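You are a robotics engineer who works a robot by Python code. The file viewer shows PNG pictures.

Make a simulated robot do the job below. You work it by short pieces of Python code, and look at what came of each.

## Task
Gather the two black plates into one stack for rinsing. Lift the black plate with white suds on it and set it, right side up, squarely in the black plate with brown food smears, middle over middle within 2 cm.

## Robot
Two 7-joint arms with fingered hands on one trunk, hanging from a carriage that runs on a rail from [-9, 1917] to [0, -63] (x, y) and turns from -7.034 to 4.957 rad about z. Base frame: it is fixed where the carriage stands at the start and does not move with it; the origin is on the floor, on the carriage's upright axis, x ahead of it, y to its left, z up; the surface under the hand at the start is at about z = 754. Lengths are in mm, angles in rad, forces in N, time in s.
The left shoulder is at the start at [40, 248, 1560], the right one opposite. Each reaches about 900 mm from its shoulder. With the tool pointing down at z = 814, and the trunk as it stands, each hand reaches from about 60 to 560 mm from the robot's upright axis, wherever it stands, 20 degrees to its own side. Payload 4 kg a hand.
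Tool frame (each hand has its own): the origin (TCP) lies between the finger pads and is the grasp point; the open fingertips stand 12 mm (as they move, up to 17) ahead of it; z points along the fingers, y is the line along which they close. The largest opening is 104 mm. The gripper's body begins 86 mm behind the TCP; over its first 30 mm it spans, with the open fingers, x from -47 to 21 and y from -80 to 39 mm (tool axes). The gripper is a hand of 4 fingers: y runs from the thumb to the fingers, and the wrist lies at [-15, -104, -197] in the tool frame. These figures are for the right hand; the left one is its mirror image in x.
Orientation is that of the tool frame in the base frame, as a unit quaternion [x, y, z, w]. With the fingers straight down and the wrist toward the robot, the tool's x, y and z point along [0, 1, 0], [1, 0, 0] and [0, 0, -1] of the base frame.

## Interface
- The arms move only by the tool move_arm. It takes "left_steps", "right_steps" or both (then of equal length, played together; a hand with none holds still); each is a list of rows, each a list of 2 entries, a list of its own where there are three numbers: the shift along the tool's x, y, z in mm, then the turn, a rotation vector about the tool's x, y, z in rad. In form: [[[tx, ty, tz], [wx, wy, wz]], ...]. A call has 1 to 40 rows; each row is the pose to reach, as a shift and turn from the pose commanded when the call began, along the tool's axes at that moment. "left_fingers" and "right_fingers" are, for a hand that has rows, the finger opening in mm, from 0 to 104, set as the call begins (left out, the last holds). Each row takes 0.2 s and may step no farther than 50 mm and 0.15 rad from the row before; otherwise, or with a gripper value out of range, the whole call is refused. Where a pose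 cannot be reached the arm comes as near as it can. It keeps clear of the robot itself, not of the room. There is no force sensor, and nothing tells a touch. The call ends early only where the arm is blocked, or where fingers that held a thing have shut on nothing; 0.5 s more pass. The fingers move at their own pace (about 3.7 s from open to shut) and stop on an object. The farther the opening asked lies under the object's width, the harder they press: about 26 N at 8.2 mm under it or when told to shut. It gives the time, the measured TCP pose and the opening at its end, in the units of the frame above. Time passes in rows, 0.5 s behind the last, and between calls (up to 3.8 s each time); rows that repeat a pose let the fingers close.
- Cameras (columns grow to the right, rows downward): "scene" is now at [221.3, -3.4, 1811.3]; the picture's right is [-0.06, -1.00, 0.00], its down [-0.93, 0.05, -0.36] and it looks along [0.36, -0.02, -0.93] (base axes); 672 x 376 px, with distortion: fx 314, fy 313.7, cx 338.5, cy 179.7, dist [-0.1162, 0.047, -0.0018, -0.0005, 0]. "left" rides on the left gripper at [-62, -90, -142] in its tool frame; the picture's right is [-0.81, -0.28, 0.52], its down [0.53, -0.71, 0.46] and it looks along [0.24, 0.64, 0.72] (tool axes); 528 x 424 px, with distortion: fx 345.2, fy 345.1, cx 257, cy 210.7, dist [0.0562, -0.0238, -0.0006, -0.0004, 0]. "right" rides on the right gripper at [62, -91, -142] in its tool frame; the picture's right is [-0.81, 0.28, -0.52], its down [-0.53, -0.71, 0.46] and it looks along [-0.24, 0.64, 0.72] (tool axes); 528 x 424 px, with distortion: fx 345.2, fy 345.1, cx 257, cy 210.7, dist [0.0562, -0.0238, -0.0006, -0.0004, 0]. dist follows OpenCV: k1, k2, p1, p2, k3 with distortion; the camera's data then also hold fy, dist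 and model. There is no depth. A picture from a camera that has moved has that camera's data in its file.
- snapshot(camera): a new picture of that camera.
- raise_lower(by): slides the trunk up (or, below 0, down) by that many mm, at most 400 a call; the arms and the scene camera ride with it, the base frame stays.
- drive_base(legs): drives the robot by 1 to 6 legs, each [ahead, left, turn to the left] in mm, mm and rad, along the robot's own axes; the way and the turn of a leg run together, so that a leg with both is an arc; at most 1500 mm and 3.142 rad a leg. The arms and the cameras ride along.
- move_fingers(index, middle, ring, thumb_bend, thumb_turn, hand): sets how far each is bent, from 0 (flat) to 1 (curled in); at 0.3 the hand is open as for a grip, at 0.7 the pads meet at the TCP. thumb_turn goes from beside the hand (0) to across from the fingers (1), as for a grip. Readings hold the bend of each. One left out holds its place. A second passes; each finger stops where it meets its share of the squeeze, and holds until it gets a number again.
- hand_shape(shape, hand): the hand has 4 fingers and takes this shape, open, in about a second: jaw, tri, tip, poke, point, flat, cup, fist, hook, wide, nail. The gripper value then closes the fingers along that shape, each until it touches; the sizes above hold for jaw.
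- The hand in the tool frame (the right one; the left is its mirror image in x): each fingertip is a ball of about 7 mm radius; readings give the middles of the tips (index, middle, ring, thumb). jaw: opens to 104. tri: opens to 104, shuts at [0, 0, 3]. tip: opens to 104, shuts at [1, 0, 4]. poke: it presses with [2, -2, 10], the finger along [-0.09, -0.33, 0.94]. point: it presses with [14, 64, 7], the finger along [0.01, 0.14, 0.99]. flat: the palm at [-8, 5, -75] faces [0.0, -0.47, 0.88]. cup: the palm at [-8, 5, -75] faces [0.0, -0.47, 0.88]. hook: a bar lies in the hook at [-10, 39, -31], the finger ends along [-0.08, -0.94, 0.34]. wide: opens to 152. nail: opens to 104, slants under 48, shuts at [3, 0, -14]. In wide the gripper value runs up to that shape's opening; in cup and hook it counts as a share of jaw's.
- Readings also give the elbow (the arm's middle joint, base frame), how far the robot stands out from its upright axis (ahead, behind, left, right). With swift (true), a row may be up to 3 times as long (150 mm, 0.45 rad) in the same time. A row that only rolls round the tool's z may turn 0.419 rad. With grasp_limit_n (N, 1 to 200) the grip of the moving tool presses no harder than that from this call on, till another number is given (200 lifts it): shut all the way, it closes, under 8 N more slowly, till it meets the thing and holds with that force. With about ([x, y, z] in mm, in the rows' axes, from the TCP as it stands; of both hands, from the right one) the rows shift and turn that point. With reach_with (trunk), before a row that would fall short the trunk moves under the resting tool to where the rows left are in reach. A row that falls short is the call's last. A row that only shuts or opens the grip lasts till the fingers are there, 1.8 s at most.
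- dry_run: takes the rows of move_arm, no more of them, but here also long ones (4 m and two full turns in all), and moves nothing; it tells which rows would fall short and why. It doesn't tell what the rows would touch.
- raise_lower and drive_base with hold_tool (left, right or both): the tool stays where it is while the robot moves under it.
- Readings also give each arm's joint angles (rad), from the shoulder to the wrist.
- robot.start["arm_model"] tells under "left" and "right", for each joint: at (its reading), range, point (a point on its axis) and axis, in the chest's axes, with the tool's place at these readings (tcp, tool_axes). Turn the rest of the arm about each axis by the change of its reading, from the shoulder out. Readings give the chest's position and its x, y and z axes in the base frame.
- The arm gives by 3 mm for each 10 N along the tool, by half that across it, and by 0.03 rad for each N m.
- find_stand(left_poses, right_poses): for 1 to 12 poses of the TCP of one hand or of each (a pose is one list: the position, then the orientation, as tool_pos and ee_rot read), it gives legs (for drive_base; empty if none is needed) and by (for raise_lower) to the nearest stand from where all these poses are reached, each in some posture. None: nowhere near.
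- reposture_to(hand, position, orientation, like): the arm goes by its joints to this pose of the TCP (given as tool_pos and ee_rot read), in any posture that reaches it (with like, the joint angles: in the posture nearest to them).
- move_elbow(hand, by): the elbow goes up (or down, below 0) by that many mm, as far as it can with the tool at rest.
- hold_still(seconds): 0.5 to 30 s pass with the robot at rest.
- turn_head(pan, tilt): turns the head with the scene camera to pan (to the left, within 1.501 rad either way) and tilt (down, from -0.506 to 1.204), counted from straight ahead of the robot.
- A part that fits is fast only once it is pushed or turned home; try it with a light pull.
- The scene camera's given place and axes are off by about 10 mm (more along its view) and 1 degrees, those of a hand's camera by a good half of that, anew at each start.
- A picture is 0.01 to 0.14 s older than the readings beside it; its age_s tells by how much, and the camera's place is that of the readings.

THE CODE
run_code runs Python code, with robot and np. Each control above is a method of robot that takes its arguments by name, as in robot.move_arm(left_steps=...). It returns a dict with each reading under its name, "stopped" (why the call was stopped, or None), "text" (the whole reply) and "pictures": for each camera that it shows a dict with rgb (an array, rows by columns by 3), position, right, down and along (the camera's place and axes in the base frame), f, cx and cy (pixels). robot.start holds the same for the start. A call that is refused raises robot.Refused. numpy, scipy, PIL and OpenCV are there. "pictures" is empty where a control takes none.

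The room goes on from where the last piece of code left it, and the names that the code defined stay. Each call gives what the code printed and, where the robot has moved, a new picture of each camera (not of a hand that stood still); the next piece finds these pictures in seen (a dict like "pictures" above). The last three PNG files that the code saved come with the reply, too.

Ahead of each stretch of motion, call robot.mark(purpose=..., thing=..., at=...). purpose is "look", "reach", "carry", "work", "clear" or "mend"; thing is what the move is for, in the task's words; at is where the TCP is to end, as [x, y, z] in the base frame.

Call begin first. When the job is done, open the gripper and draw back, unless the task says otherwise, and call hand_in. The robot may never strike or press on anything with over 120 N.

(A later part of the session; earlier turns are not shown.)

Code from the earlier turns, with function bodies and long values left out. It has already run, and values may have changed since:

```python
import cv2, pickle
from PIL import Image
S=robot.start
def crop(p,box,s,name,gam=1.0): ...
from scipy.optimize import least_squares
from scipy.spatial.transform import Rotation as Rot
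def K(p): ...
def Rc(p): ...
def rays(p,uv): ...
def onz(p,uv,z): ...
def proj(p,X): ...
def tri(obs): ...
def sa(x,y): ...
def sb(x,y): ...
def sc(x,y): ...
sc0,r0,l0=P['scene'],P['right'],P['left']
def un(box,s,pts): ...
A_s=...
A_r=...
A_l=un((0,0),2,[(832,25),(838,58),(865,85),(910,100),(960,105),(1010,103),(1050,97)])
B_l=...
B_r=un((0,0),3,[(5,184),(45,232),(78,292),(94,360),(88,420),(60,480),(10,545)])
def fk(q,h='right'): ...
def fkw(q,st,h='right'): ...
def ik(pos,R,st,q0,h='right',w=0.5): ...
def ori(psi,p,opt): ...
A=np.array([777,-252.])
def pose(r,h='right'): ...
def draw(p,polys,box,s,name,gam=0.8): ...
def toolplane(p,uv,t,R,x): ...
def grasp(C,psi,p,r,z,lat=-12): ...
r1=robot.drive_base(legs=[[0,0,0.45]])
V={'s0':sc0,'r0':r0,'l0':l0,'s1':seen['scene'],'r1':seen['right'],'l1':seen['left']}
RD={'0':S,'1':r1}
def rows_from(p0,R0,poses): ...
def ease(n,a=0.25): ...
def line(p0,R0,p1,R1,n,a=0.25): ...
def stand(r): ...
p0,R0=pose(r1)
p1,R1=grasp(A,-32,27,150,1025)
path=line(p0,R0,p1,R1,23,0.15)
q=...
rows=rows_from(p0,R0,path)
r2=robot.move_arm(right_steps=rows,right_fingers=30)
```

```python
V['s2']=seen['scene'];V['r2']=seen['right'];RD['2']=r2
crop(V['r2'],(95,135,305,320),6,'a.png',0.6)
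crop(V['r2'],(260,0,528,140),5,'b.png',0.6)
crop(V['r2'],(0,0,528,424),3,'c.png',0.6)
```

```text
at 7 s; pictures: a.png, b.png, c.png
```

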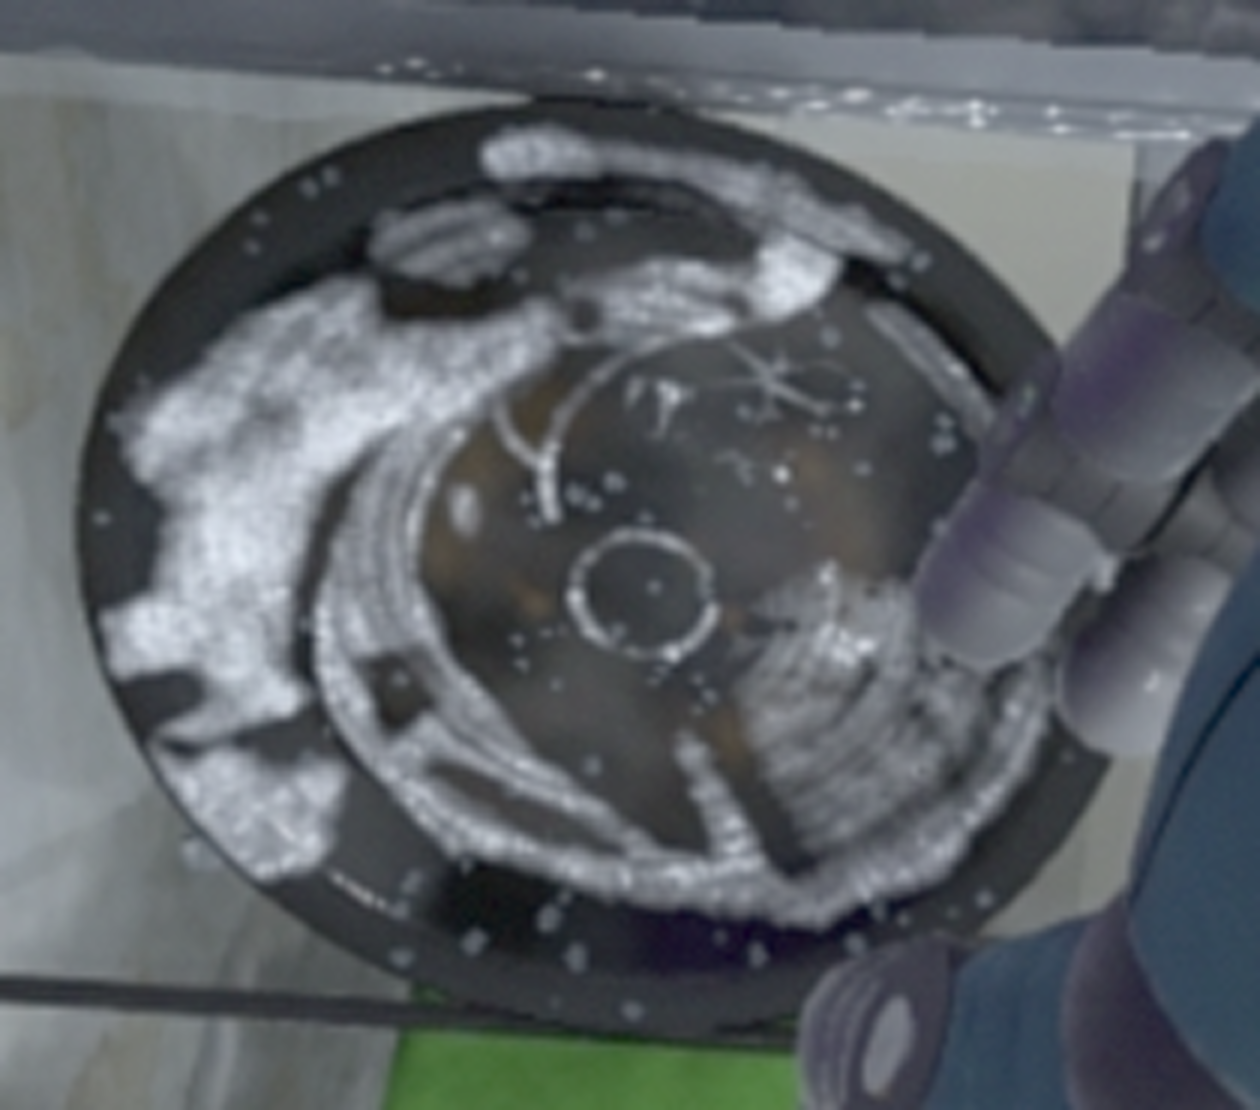

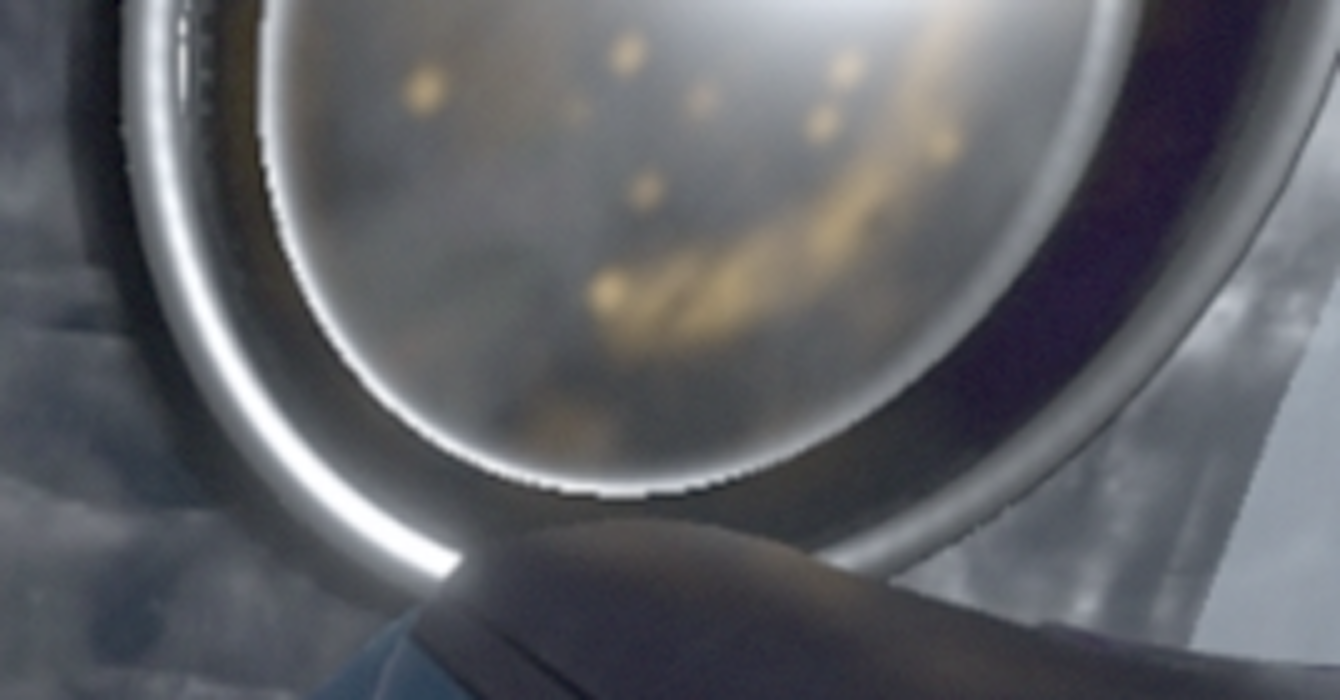

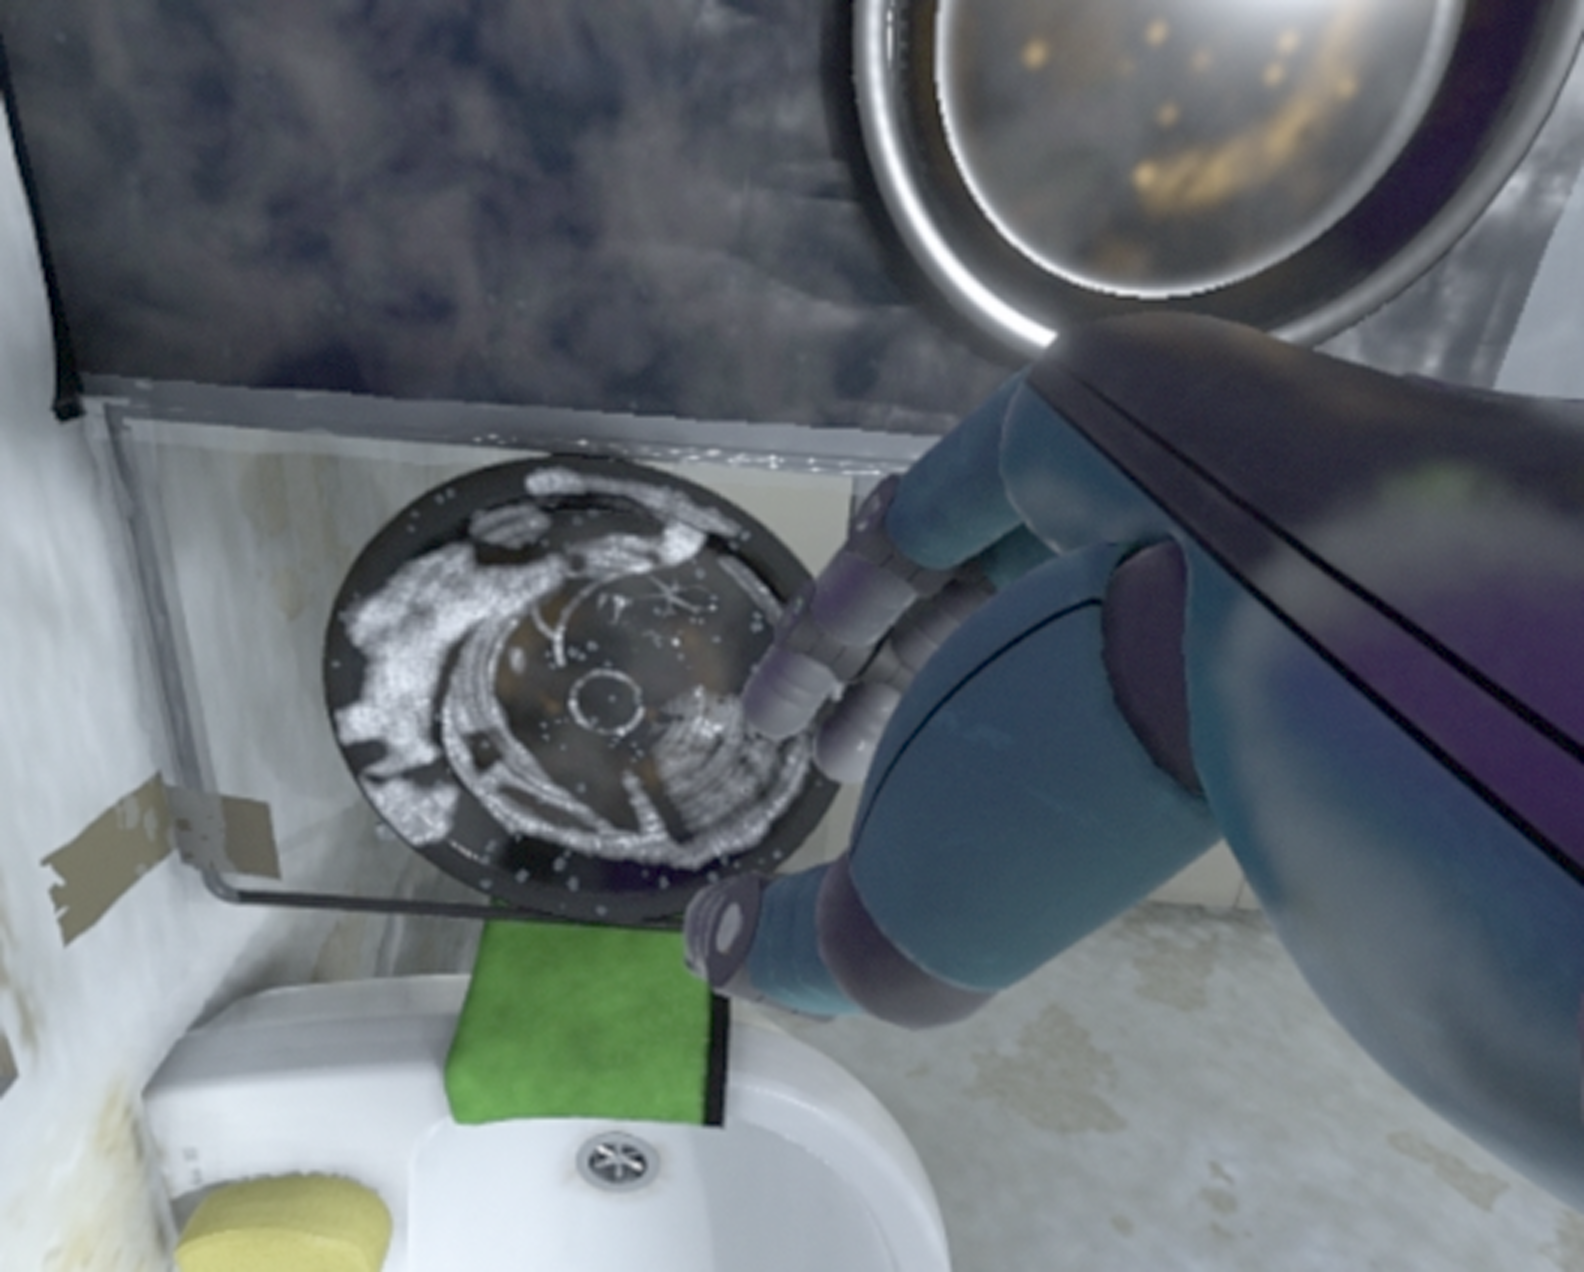

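```python
def U(box,s): return lambda x,y: un(box,s,[(x,y)])[0]
a0=U((110,10),6);a1=U((180,190),4);a2=U((95,135),6);b1=U((0,80),3);b2=U((260,0),5);bl=U((370,110),4);f2=U((0,0),3);bs=U((300,170),11);as_=U((350,100),12)
PT={'ring':{'r0':a0(537,505),'r2':a2(643,594),'s0':as_(493,483)},
'dot':{'r0':a0(370,493),'r2':a2(781,472)},
'oval':{'r0':a0(645,643),'r2':a2(465,507),'r1':a1(677,558)},
'lip1':{'r0':a0(920,778),'r2':a2(102,517),'r1':a1(861,741)},
'lip2':{'r0':a0(634,851),'r2':a2(320,183),'r1':a1(650,800)},
'lip3':{'r0':a0(708,261),'r2':a2(632,1010)},
'wall1':{'r0':a0(730,324),'r2':a2(576,957)},
'lip4':{'r0':a0(93,320),'r1':a1(392,297)},
'blob':{'r0':a0(179,163),'l0':sc(872,72),'s0':as_(175,478)},
'b1':{'r1':b1(277,797),'r2':b2(425,90),'s0':bs(655,450)},
'b2':{'r1':b1(164,707),'r2':b2(627,53),'s0':bs(535,484)},
'b3':{'r1':b1(228,630),'r2':b2(645,190),'l0':bl(592,493),'s0':bs(498,413)},
'b4':{'r1':b1(295,602),'r2':b2(606,292),'l0':bl(542,420)},
'b5':{'r1':b1(114,569),'r2':b2(823,122),'l0':bl(494,620)},
'b6':{'r1':b1(73,582),'r2':b2(847,68),'l0':bl(521,661)},
'b7':{'r1':b1(70,493),'r2':b2(944,145),'l0':bl(369,668)},
'c1':{'r1':b1(315,143),'l0':sc(637,440),'s0':sa(110,538)},
'c2':{'r1':b1(258,67),'l0':sc(584,473),'s0':sa(55,541)},
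'tape':{'r1':b1(598,531),'r0':sb(108,200),'l0':sc(935,257)},
'trim':{'r1':b1(651,556),'r0':sb(179,221),'l0':bl(433,14)},
'bt1':{'r1':a1(983,675),'r2':f2(268,801),'r0':sb(883,398)},
'bt2':{'r1':a1(1016,595),'r2':f2(280,877)},
}
A_r2=un((95,135),6,[(600,97),(480,106),(350,143),(240,205),(150,295),(95,405),(77,520),(92,630),(140,745),(205,835),(330,940),(420,985),(1010,900),(1075,820),(1050,335),(950,240),(850,170),(740,120)])
A_r1=un((180,190),4,[(480,675),(540,745),(630,808),(730,834),(810,812),(870,755),(903,670),(912,580),(903,490),(372,370),(371,300),(388,230),(430,172),(485,130)])
B_r1=un((0,80),3,[(10,291),(100,288),(200,298),(300,327),(400,383),(480,460),(530,550),(550,660),(541,770),(505,870),(440,965),(380,1020)])
B_r2=un((260,0),5,[(122,20),(124,130),(150,250),(205,365),(290,480),(390,570),(900,573),(1000,513),(1100,430),(1200,310),(1280,185),(1335,70)])
CI={'A':{'r0':A_r,'r1':A_r1,'r2':A_r2,'s0':A_s,'l0':A_l},'B':{'r0':B_r,'r1':B_r1,'r2':B_r2,'l0':B_l}}
TIP=[('r2',0,a2(985,600)),('r2',1,a2(1122,690)),('r0',0,U((170,130),4)(422,238)),('r0',1,U((170,130),4)(508,295))]
def corr(p,e):
    R=Rc(p);Rn=R@Rot.from_rotvec(e[3:]).as_matrix();q=dict(p)
    q['position']=p['position']+R@e[:3];q['right'],q['down'],q['along']=Rn.T;return q
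def bundle(usetip=True):
    names=list(PT);X0=[tri([(V[k],uv) for k,uv in PT[n].items()])[0] for n in names]
    vs=sorted({k for o in list(PT.values())+list(CI.values()) for k in o})
    nv=len(vs)
    def unpack(x):
        E={'r':x[:6],'l':x[6:12],'s':x[12:18]};c={'A':x[18:22],'B':x[22:26]}
        ev=x[26:26+6*nv].reshape(-1,6)
        return E,c,ev,x[26+6*nv:].reshape(-1,3)
    def f(x):
        E,c,ev,X=unpack(x);W={k:corr(V[k],E[k[0]]+ev[i]) for i,k in enumerate(vs)};res=[]
        for k in vs:
            idx=[i for i,n in enumerate(names) if k in PT[n]]
            if idx: res.append(((proj(W[k],X[idx])-np.array([PT[names[i]][k] for i in idx]))/0.5).ravel())
        for n,o in CI.items():
            for k,uv in o.items():
                Y=onz(W[k],uv,c[n][2]);d=np.linalg.norm(Y-W[k]['position'],axis=1)
                res.append((np.linalg.norm(Y[:,:2]-c[n][:2],axis=1)-c[n][3])/(d/340*0.8))
        if usetip:
          for k,i,uv in TIP:
            t,R=pose(RD[k[1:]]);res.append((proj(corr(V[k],E['r']),R@RD[k[1:]]['right_fingertips'][i]+t)[0]-uv)/2.5)
        res+= [E['r']/np.r_[4,4,4,.007,.007,.007],E['l']/np.r_[4,4,4,.007,.007,.007],E['s']/np.r_[7,7,12,.012,.012,.012],(ev/np.r_[.5,.5,.5,.0012,.0012,.0012]).ravel()]
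        return np.concatenate(res)
    x0=np.r_[np.zeros(18),777,-252,780,116,494,-50,780,116,np.zeros(6*nv),np.ravel(X0)]
    r=least_squares(f,x0,x_scale='jac',loss='soft_l1',f_scale=2)
    E,c,ev,X=unpack(r.x);sd=np.sqrt(np.diag(np.linalg.inv(r.jac.T@r.jac)))
    print('rms',np.sqrt(np.mean(r.fun**2)),{k:(v[:3],np.degrees(v[3:])) for k,v in E.items()},c,sd[18:26],sd[:3])
    return E,c,dict(zip(names,X))
E,c,XP=bundle(False)
E,c,XP=bundle()
for n,x in XP.items(): print(n,x,min(np.linalg.norm(x[:2]-c[k][:2]) for k in 'AB').round(1))
```

```text
rms 0.597395178789108 {'r': (array([ 0.12,  3.84, -2.39]), array([-0.36, -0.15, -0.45])), 'l': (array([ 1.84, -4.  ,  2.47]), array([0.57, 0.09, 0.26])), 's': (array([  3.93,   0.78, -12.29]), array([0.13, 0.72, 0.62]))} {'A': array([ 778.88, -260.66,  774.25,  117.54]), 'B': array([497.51, -57.6 , 775.22, 117.84])} [3.28 0.96 4.31 0.76 1.93 0.9  4.35 0.8 ] [0.95 1.11 3.01]
rms 0.6013990542385851 {'r': (array([ 0.8 ,  2.59, -4.76]), array([-0.39, -0.18, -0.46])), 'l': (array([ 1.53, -4.41,  0.44]), array([0.61, 0.11, 0.24])), 's': (array([  3.97,   0.89, -10.8 ]), array([0.12, 0.74, 0.62]))} {'A': array([ 775.96, -259.86,  778.25,  116.93]), 'B': array([496.1 , -57.87, 779.24, 117.19])} [2.55 0.8  3.2  0.63 1.59 0.88 3.23 0.67] [0.7  0.77 2.38]
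ring [ 781.42 -256.94  758.36] 6.2
dot [ 746.4  -226.1   759.72] 44.9
oval [ 762.04 -297.05  759.65] 39.7
lip1 [ 761.95 -371.52  776.63] 112.5
lip2 [ 681.35 -319.65  776.55] 111.9
lip3 [ 887.88 -255.5   776.72] 112.0
wall1 [ 875.61 -269.75  773.39] 100.1
lip4 [ 717.44 -165.93  778.09] 110.7
blob [ 779.85 -152.31  777.37] 107.6
b1 [ 509.99 -109.6   756.51] 53.6
b2 [500.73 -69.55 755.82] 12.6
b3 [525.05 -59.94 756.94] 29.0
b4 [544.6  -63.55 757.62] 48.8
b5 [510.37 -27.09 757.51] 33.9
b6 [500.39 -25.31 757.85] 32.8
b7 [513.05  -0.61 757.17] 59.7
c1 [650.65  88.43 757.23] 212.8
c2 [653.4  128.89 753.39] 244.2
tape [ 647.86 -100.6   757.05] 157.7
trim [ 660.03 -120.34  755.62] 175.4
bt1 [ 852.71 -420.94  756.89] 178.4
bt2 [ 895.12 -418.82  760.31] 198.7
at 7 s; pictures: none, as the robot has not moved
```

```python
robot.mark(purpose="reach",thing="black plate with white suds",at=[644,-183,826])
r3=robot.raise_lower(by=-200)
print(r3['text'])
```

```text
clock: 10.5
left_tool_pos: [396.1, 302.0, 768.1]
left_ee_rot: [0.536, 0.844, 0.0, 0.0]
left_gripper_width: 103.4
left_shape: jaw
left_bend: [0.3, 0.3, 0.3, 0.3, 0.97]
left_fingertips: [[-6.2, 57.8, 2.5], [11.3, 59.9, 4.5], [27.6, 60.3, -0.5], [0.4, -58.7, 2.0]]
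left_joint angles: [0.147, 0.305, -0.737, 1.492, -0.157, -0.932, 0.873]
left_elbow: [-38.8, 341.4, 1051.3]
right_tool_pos: [644.8, -182.7, 826.0]
right_ee_rot: [-0.415, 0.744, -0.459, 0.252]
right_gripper_width: 27.8
right_shape: jaw
right_bend: [0.58, 0.59, 0.59, 0.6, 1.0]
right_fingertips: [[6.2, 22.0, 3.7], [-11.2, 22.8, 4.6], [-26.8, 22.4, 0.0], [-0.2, -23.6, 3.8]]
right_joint angles: [0.648, 0.88, -1.264, 1.463, 0.529, -1.176, -1.309]
right_elbow: [373.1, -357.5, 1183.4]
trunk travel left (down, up): [-482.0, 281.0]
robot x, y, heading: [3.3, -1.0, 0.439]
stands out: [563.0, 94.0, 406.0, 555.0]
chest position: [0.2, 0.0, 1361.4]
chest axes: [[0.9052, 0.425, 0.0001], [-0.425, 0.9052, 0.0], [-0.0001, 0.0, 1.0]]
head pan, tilt: [-0.056, 1.201]
at 10 s; pictures: scene, right, left
```

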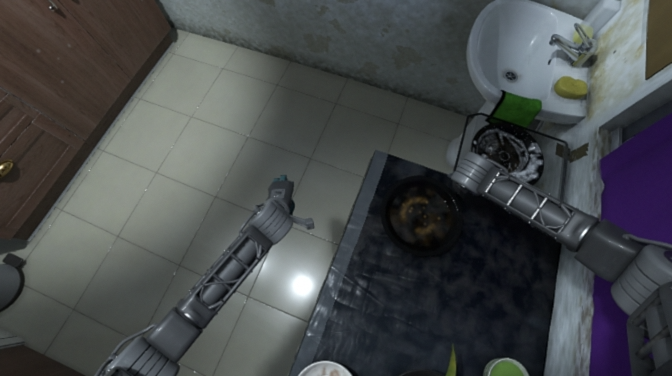

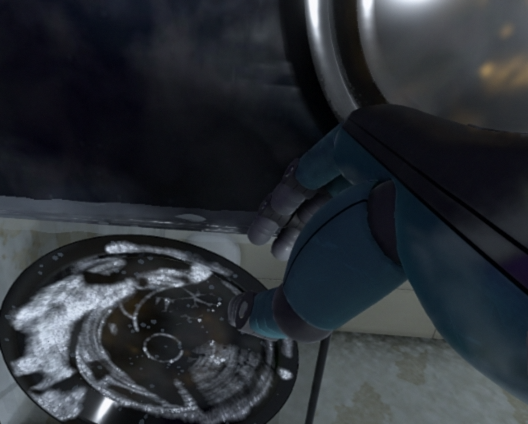

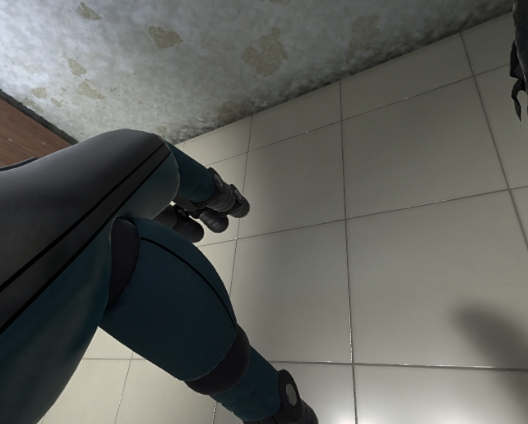

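```python
V['s3']=seen['scene'];V['r3']=seen['right'];V['l3']=seen['left'];RD['3']=r3
crop(V['r3'],(0,195,310,424),5,'a.png',0.55)
crop(V['r3'],(200,80,420,360),5,'b.png',0.45)
crop(V['r3'],(270,0,528,140),5,'c.png',0.6)
```

```text
at 10 s; pictures: a.png, b.png, c.png
```

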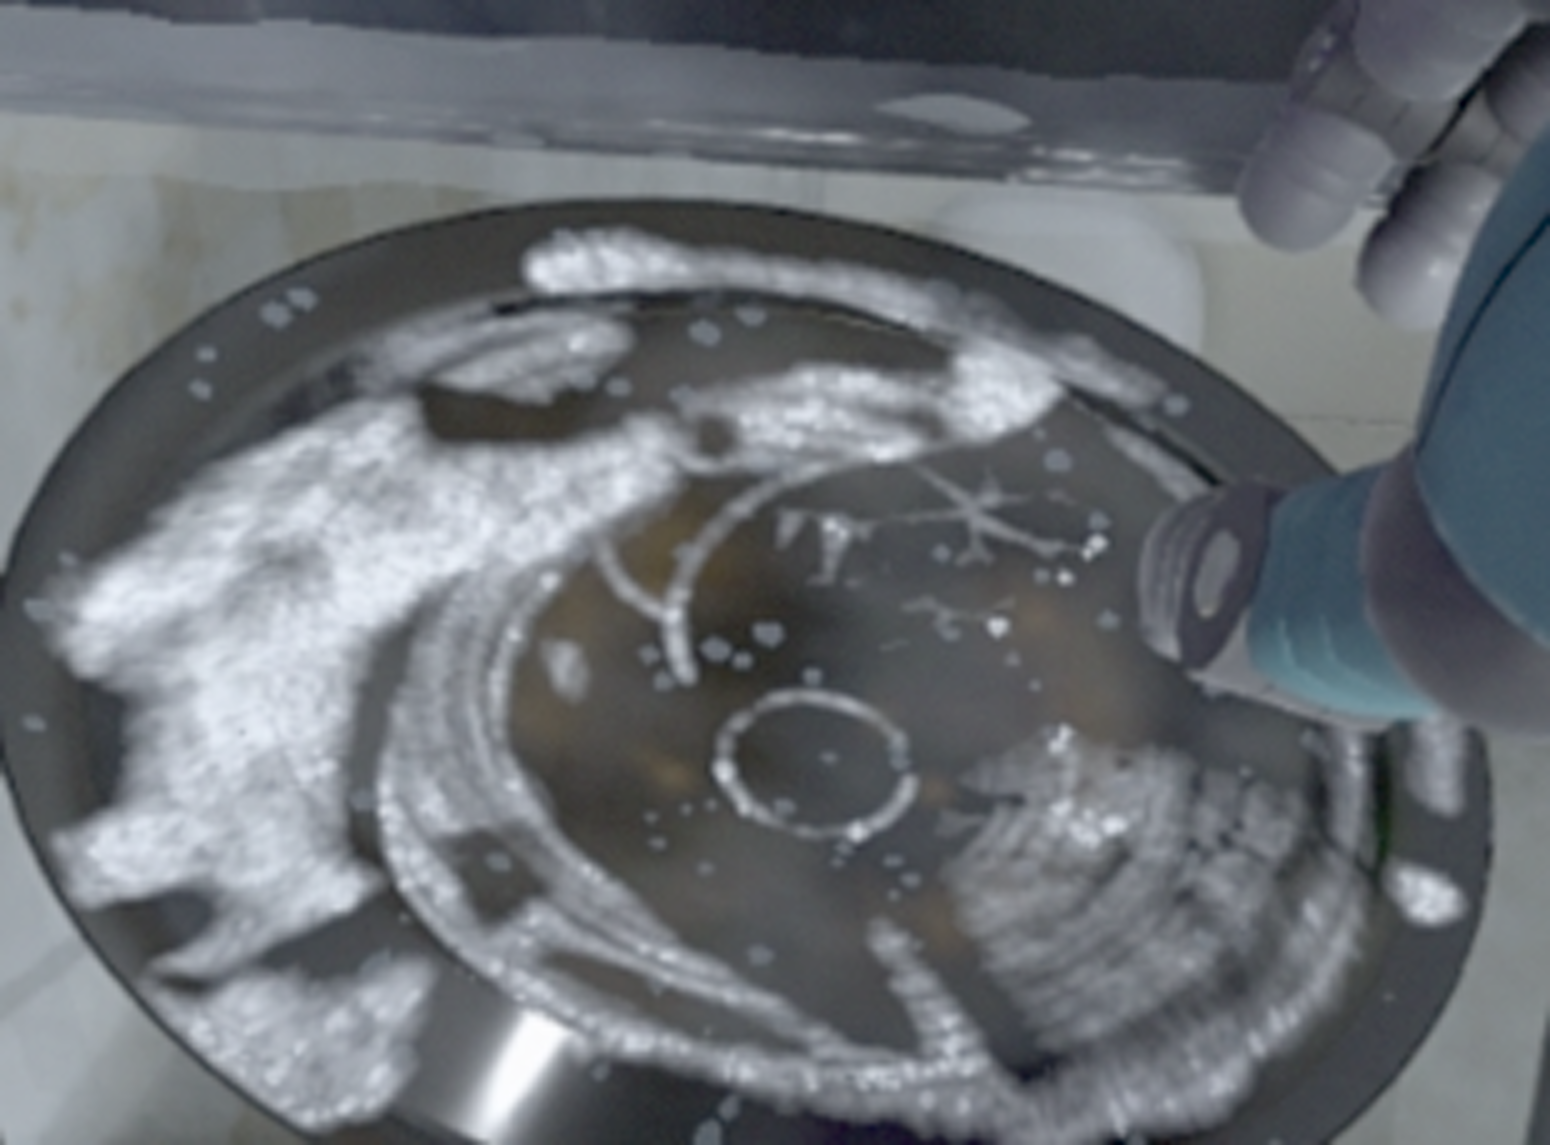

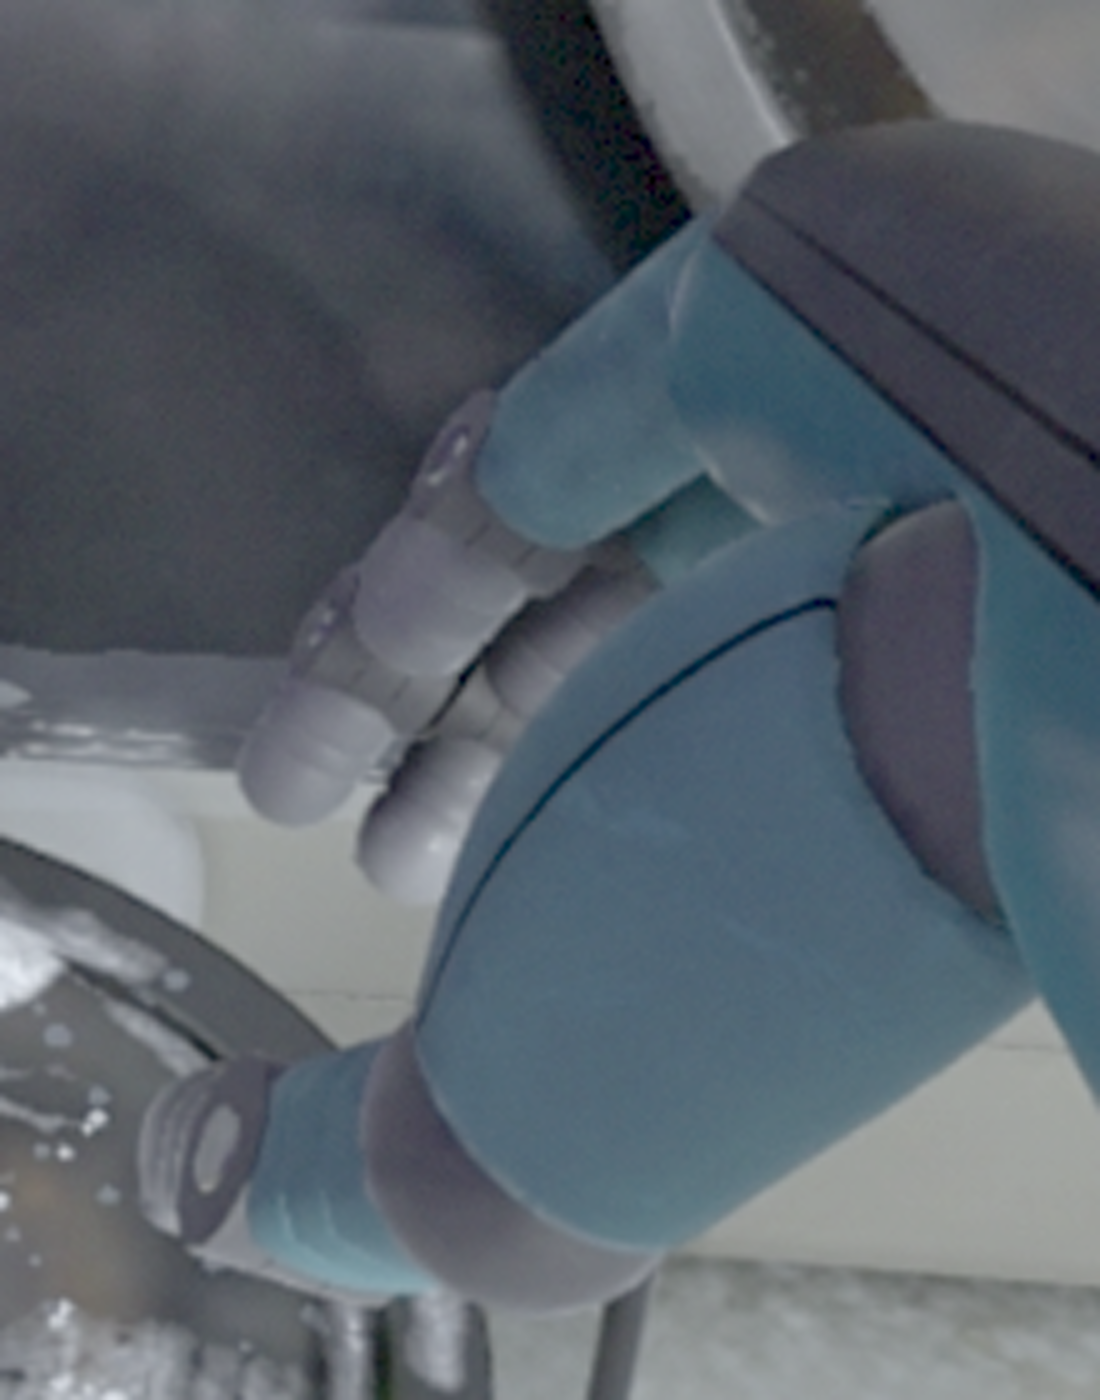

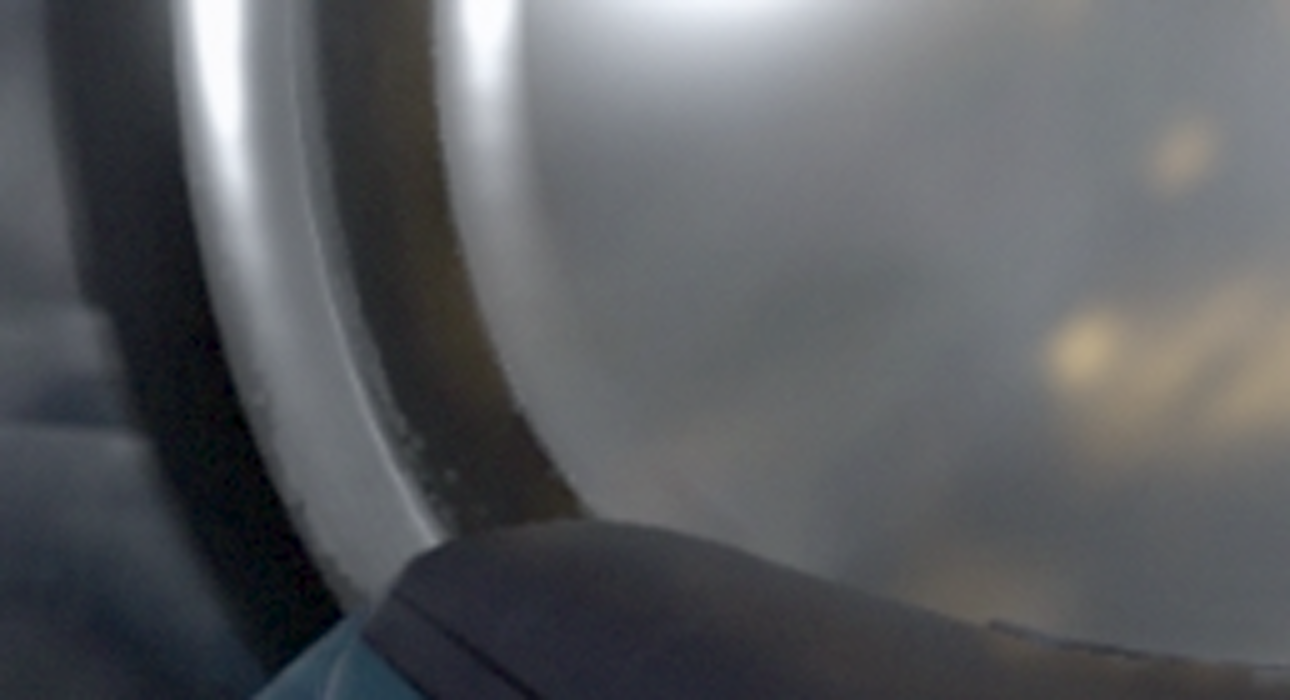

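```python
a3=U((0,195),5);c3=U((270,0),5);h3=U((200,80),5)
for n,uv in {'ring':a3(815,763),'dot':a3(997,626),'oval':a3(567,667),'lip1':a3(34,722),'lip2':a3(289,306),'blob':a3(1426,896),'b3':c3(1182,156),'b4':c3(1082,352)}.items(): PT[n]['r3']=uv
PT['lip5']={'r2':a2(921,260),'r3':a3(1176,404),'r0':a0(153,493)}
PT['w2']={'r2':a2(584,230),'r3':a3(705,331)}
PT['w3']={'r2':a2(614,213),'r3':a3(751,315)}
PT['w4']={'r2':a2(829,337),'r3':a3(1057,460),'r0':a0(267,551)}
PT['w5']={'r2':a2(582,315),'r3':a3(712,437),'r0':a0(472,686)}
PT['w6']={'r2':a2(400,679),'r3':a3(497,861),'r0':a0(757,572)}
PT['w7']={'r2':a2(549,915),'r3':a3(708,1132),'r0':a0(720,381)}
PT['w8']={'r2':a2(520,278),'r3':a3(620,386)}
PT['w9']={'r2':a2(758,953),'r0':a0(590,223)}
PT['w10']={'r2':a2(720,937),'r0':a0(612,261)}
PT['lip6']={'r2':a2(1067,757),'r3':a3(1388,996),'r0':a0(242,132)}
CI['A']['r3']=un((0,195),5,[(8,560),(60,450),(150,355),(280,270),(420,222),(600,198),(780,207),(950,245),(1100,305),(1230,383),(1330,465),(1487,760),(1493,870),(1472,980),(1420,1070),(1350,1135),(8,790),(70,900),(150,1005),(290,1130)])
CI['B']['r3']=un((270,0),5,[(172,10),(183,150),(210,300),(255,440),(315,570)])
E,c,XP=bundle(False)
E,c,XP=bundle()
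for n,x in XP.items(): print(n,x,min(np.linalg.norm(x[:2]-c[k][:2]) for k in 'AB').round(1))
t,R=pose(r3);w3=corr(V['r3'],E['r'])
for x in (13,15): print('joints',toolplane(w3,[h3(320,625),h3(450,447)],t,R,x))
for x in (8,10,12): print('thumb joint',toolplane(w3,[h3(217,1148)],t,R,x))
draw(w3,[(np.array(r3['right_fingertips'])@R.T+t,(255,0,0),7)],(200,80,420,360),4,'a.png',0.5)
```

```text
rms 0.6852482032896426 {'r': (array([ 1.01,  2.56, -3.72]), array([-0.37, -0.22, -0.55])), 'l': (array([ 1.96, -5.44,  1.15]), array([0.5, 0.1, 0.2])), 's': (array([ 4.23,  0.75, -9.02]), array([0.12, 0.73, 0.56]))} {'A': array([ 776.3 , -259.36,  778.24,  116.87]), 'B': array([497.28, -58.04, 778.21, 117.06])} [2.2  0.66 2.85 0.46 1.66 0.7  2.98 0.49] [0.67 0.74 2.69]
rms 0.6815722638111386 {'r': (array([ 1.12,  2.33, -4.1 ]), array([-0.38, -0.22, -0.56])), 'l': (array([ 1.9 , -5.38,  0.83]), array([0.5 , 0.1 , 0.19])), 's': (array([ 4.21,  0.8 , -8.96]), array([0.12, 0.73, 0.56]))} {'A': array([ 775.88, -259.23,  778.75,  116.8 ]), 'B': array([497.  , -58.06, 778.72, 116.99])} [1.86 0.6  2.34 0.44 1.41 0.7  2.47 0.47] [0.55 0.6  2.23]
ring [ 781.28 -256.67  758.69] 6.0
dot [ 746.61 -225.71  759.83] 44.5
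oval [ 762.23 -296.68  759.67] 39.9
lip1 [ 762.3  -370.83  777.12] 112.4
lip2 [ 681.61 -319.25  777.08] 111.8
lip3 [ 887.63 -254.96  777.08] 111.8
wall1 [ 875.42 -269.19  773.74] 100.0
lip4 [ 717.91 -165.76  778.  ] 110.0
blob [ 780.19 -152.21  777.16] 107.1
b1 [ 510.31 -109.76  757.2 ] 53.4
b2 [501.04 -69.82 756.42] 12.4
b3 [525.22 -60.15 757.92] 28.3
b4 [544.85 -63.71 758.34] 48.2
b5 [510.63 -27.45 758.05] 33.5
b6 [500.66 -25.7  758.4 ] 32.6
b7 [513.26  -1.03 757.67] 59.3
c1 [650.54  88.1  757.44] 212.0
c2 [653.26 128.51 753.53] 243.4
tape [ 648.15 -100.65  757.12] 157.0
trim [ 660.34 -120.35  755.7 ] 174.8
bt1 [ 852.9  -420.16  757.25] 178.4
bt2 [ 894.9  -417.74  760.93] 198.2
lip5 [ 687.42 -197.79  776.59] 107.7
w2 [ 693.43 -269.89  759.26] 83.1
w3 [ 688.93 -262.63  760.53] 87.0
w4 [ 714.65 -217.    756.36] 74.4
w5 [ 712.52 -269.86  760.03] 64.2
w6 [ 806.83 -311.96  761.82] 61.1
w7 [ 869.64 -277.61  765.33] 95.5
w8 [ 706.23 -284.25  757.26] 74.0
w9 [ 869.23 -225.25  774.98] 99.3
w10 [ 868.88 -234.91  770.43] 96.1
lip6 [ 804.01 -156.03  777.47] 107.0
joints [[ 13.    31.24  -7.7 ]
 [ 13.    46.58 -26.45]]
joints [[ 15.    25.96 -13.4 ]
 [ 15.    40.66 -31.37]]
thumb joint [[  8.   -33.38 -16.96]]
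thumb joint [[ 10.   -35.72 -21.78]]
thumb joint [[ 12.   -38.05 -26.59]]
at 10 s; pictures: a.png
```

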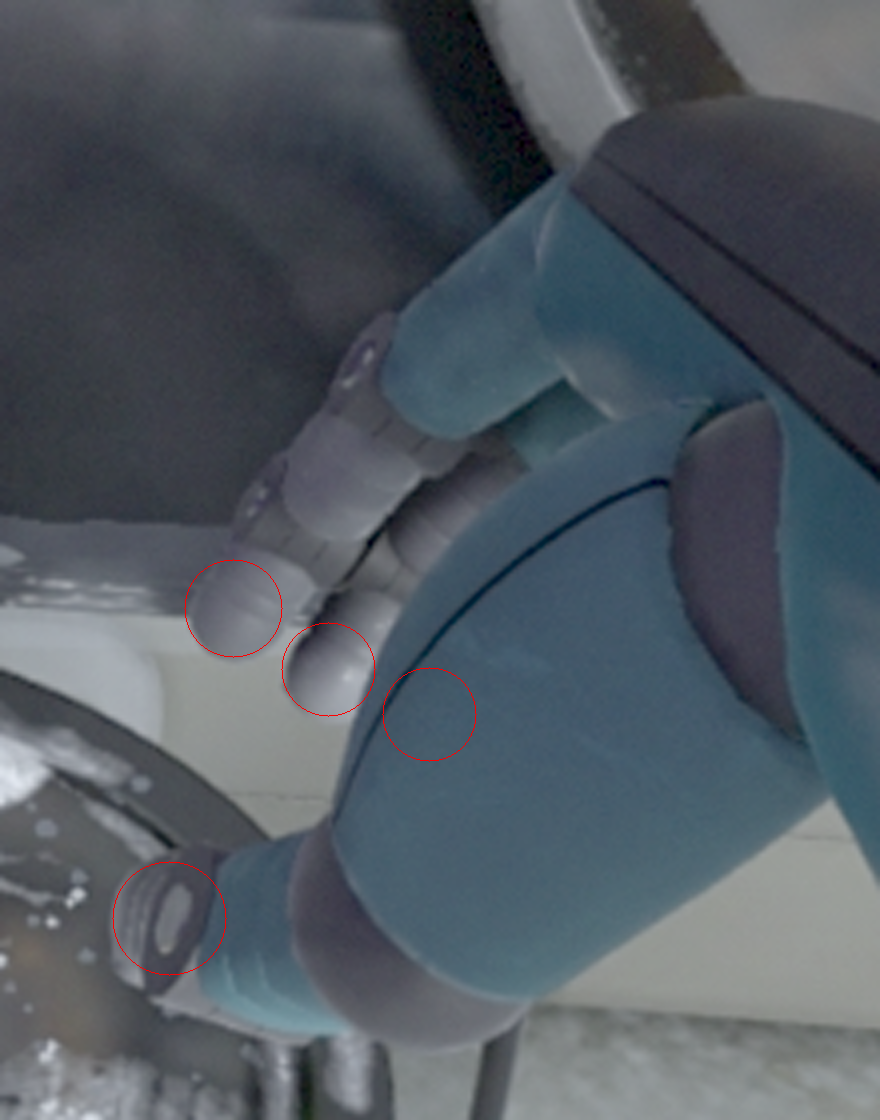

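```python
W={k:corr(v,E[k[0]]) for k,v in V.items()}
def ortho(p,x0,x1,y0,y1,z,s=1.0):
    xs=np.arange(x1,x0,-1/s);ys=np.arange(y1,y0,-1/s);Y,X=np.meshgrid(ys,xs)
    uv=proj(p,np.c_[X.ravel(),Y.ravel(),np.full(X.size,z)]).reshape(*X.shape,2).astype(np.float32)
    return cv2.remap(p['rgb'],uv[...,0],uv[...,1],cv2.INTER_CUBIC)
def hp(im):
    g=np.log(im.astype(np.float32)+8);return cv2.GaussianBlur(g,(0,0),1.2)-cv2.GaussianBlur(g,(0,0),7)
for nm,reg,prs in [('counter',(540,635,-340,-200),[('r0','r2'),('r0','r3')]),('tape',(638,668,-350,-215),[('r0','r2'),('r0','r3')]),('Afloor',(760,830,-300,-220),[('r0','r2'),('r0','r3'),('r2','r3')]),('Bfloor',(505,555,-115,-5),[('r1','r2')])]:
  for a,b in prs:
    zs=np.arange(744,770,1.);sc_=[np.corrcoef(hp(ortho(W[a],*reg,z)).ravel(),hp(ortho(W[b],*reg,z)).ravel())[0,1] for z in zs]
    print(nm,a,b,zs[np.argmax(sc_)],max(sc_).round(2))
ims=[ortho(W[k],610,730,-260,-90,755,4) for k in ('r0','r1','r3','l0')]
im=np.vstack([np.hstack(ims[:2]),np.hstack(ims[2:])]);Image.fromarray((255*(im/255.)**.6).astype(np.uint8)).save('a.png')
t,R=pose(r3)
draw(W['r3'],[(np.array([[-11,22.8,4.6],[-11,53.8,-26]])@R.T+t,(255,0,0),7.5),(np.array([[-11,41,-31]])@R.T+t,(0,255,0),7.5),(np.array([[6.5,41,-31]])@R.T+t,(255,255,0),7.5)],(235,130,365,270),8,'b.png',0.45)
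t,R=pose(S,'left')
draw(W['l0'],[(np.array([[11,59.9,4.5],[11,66,-38]])@R.T+t,(255,0,0),7.5),(np.array([[-6.2,57.8,2.5],[-6.5,52,-33]])@R.T+t,(255,255,0),7.5)],(130,140,270,260),8,'c.png',0.45)
t,R=pose(S)
for x in (13,14,15,16): print('joints open',toolplane(W['r0'],un((170,130),4,[(430,185),(510,120)]),t,R,x))
```

```text
counter r0 r2 756.0 0.92
counter r0 r3 754.0 0.79
tape r0 r2 756.0 0.67
tape r0 r3 753.0 0.83
Afloor r0 r2 760.0 0.94
Afloor r0 r3 759.0 0.94
Afloor r2 r3 760.0 0.92
Bfloor r1 r2 758.0 0.91
joints open [[ 13.    52.94 -11.89]
 [ 13.    50.05 -32.32]]
joints open [[ 14.    49.85 -14.67]
 [ 14.    47.02 -34.68]]
joints open [[ 15.    46.76 -17.46]
 [ 15.    43.99 -37.03]]
joints open [[ 16.    43.67 -20.24]
 [ 16.    40.96 -39.39]]
at 10 s; pictures: a.png, b.png, c.png
```

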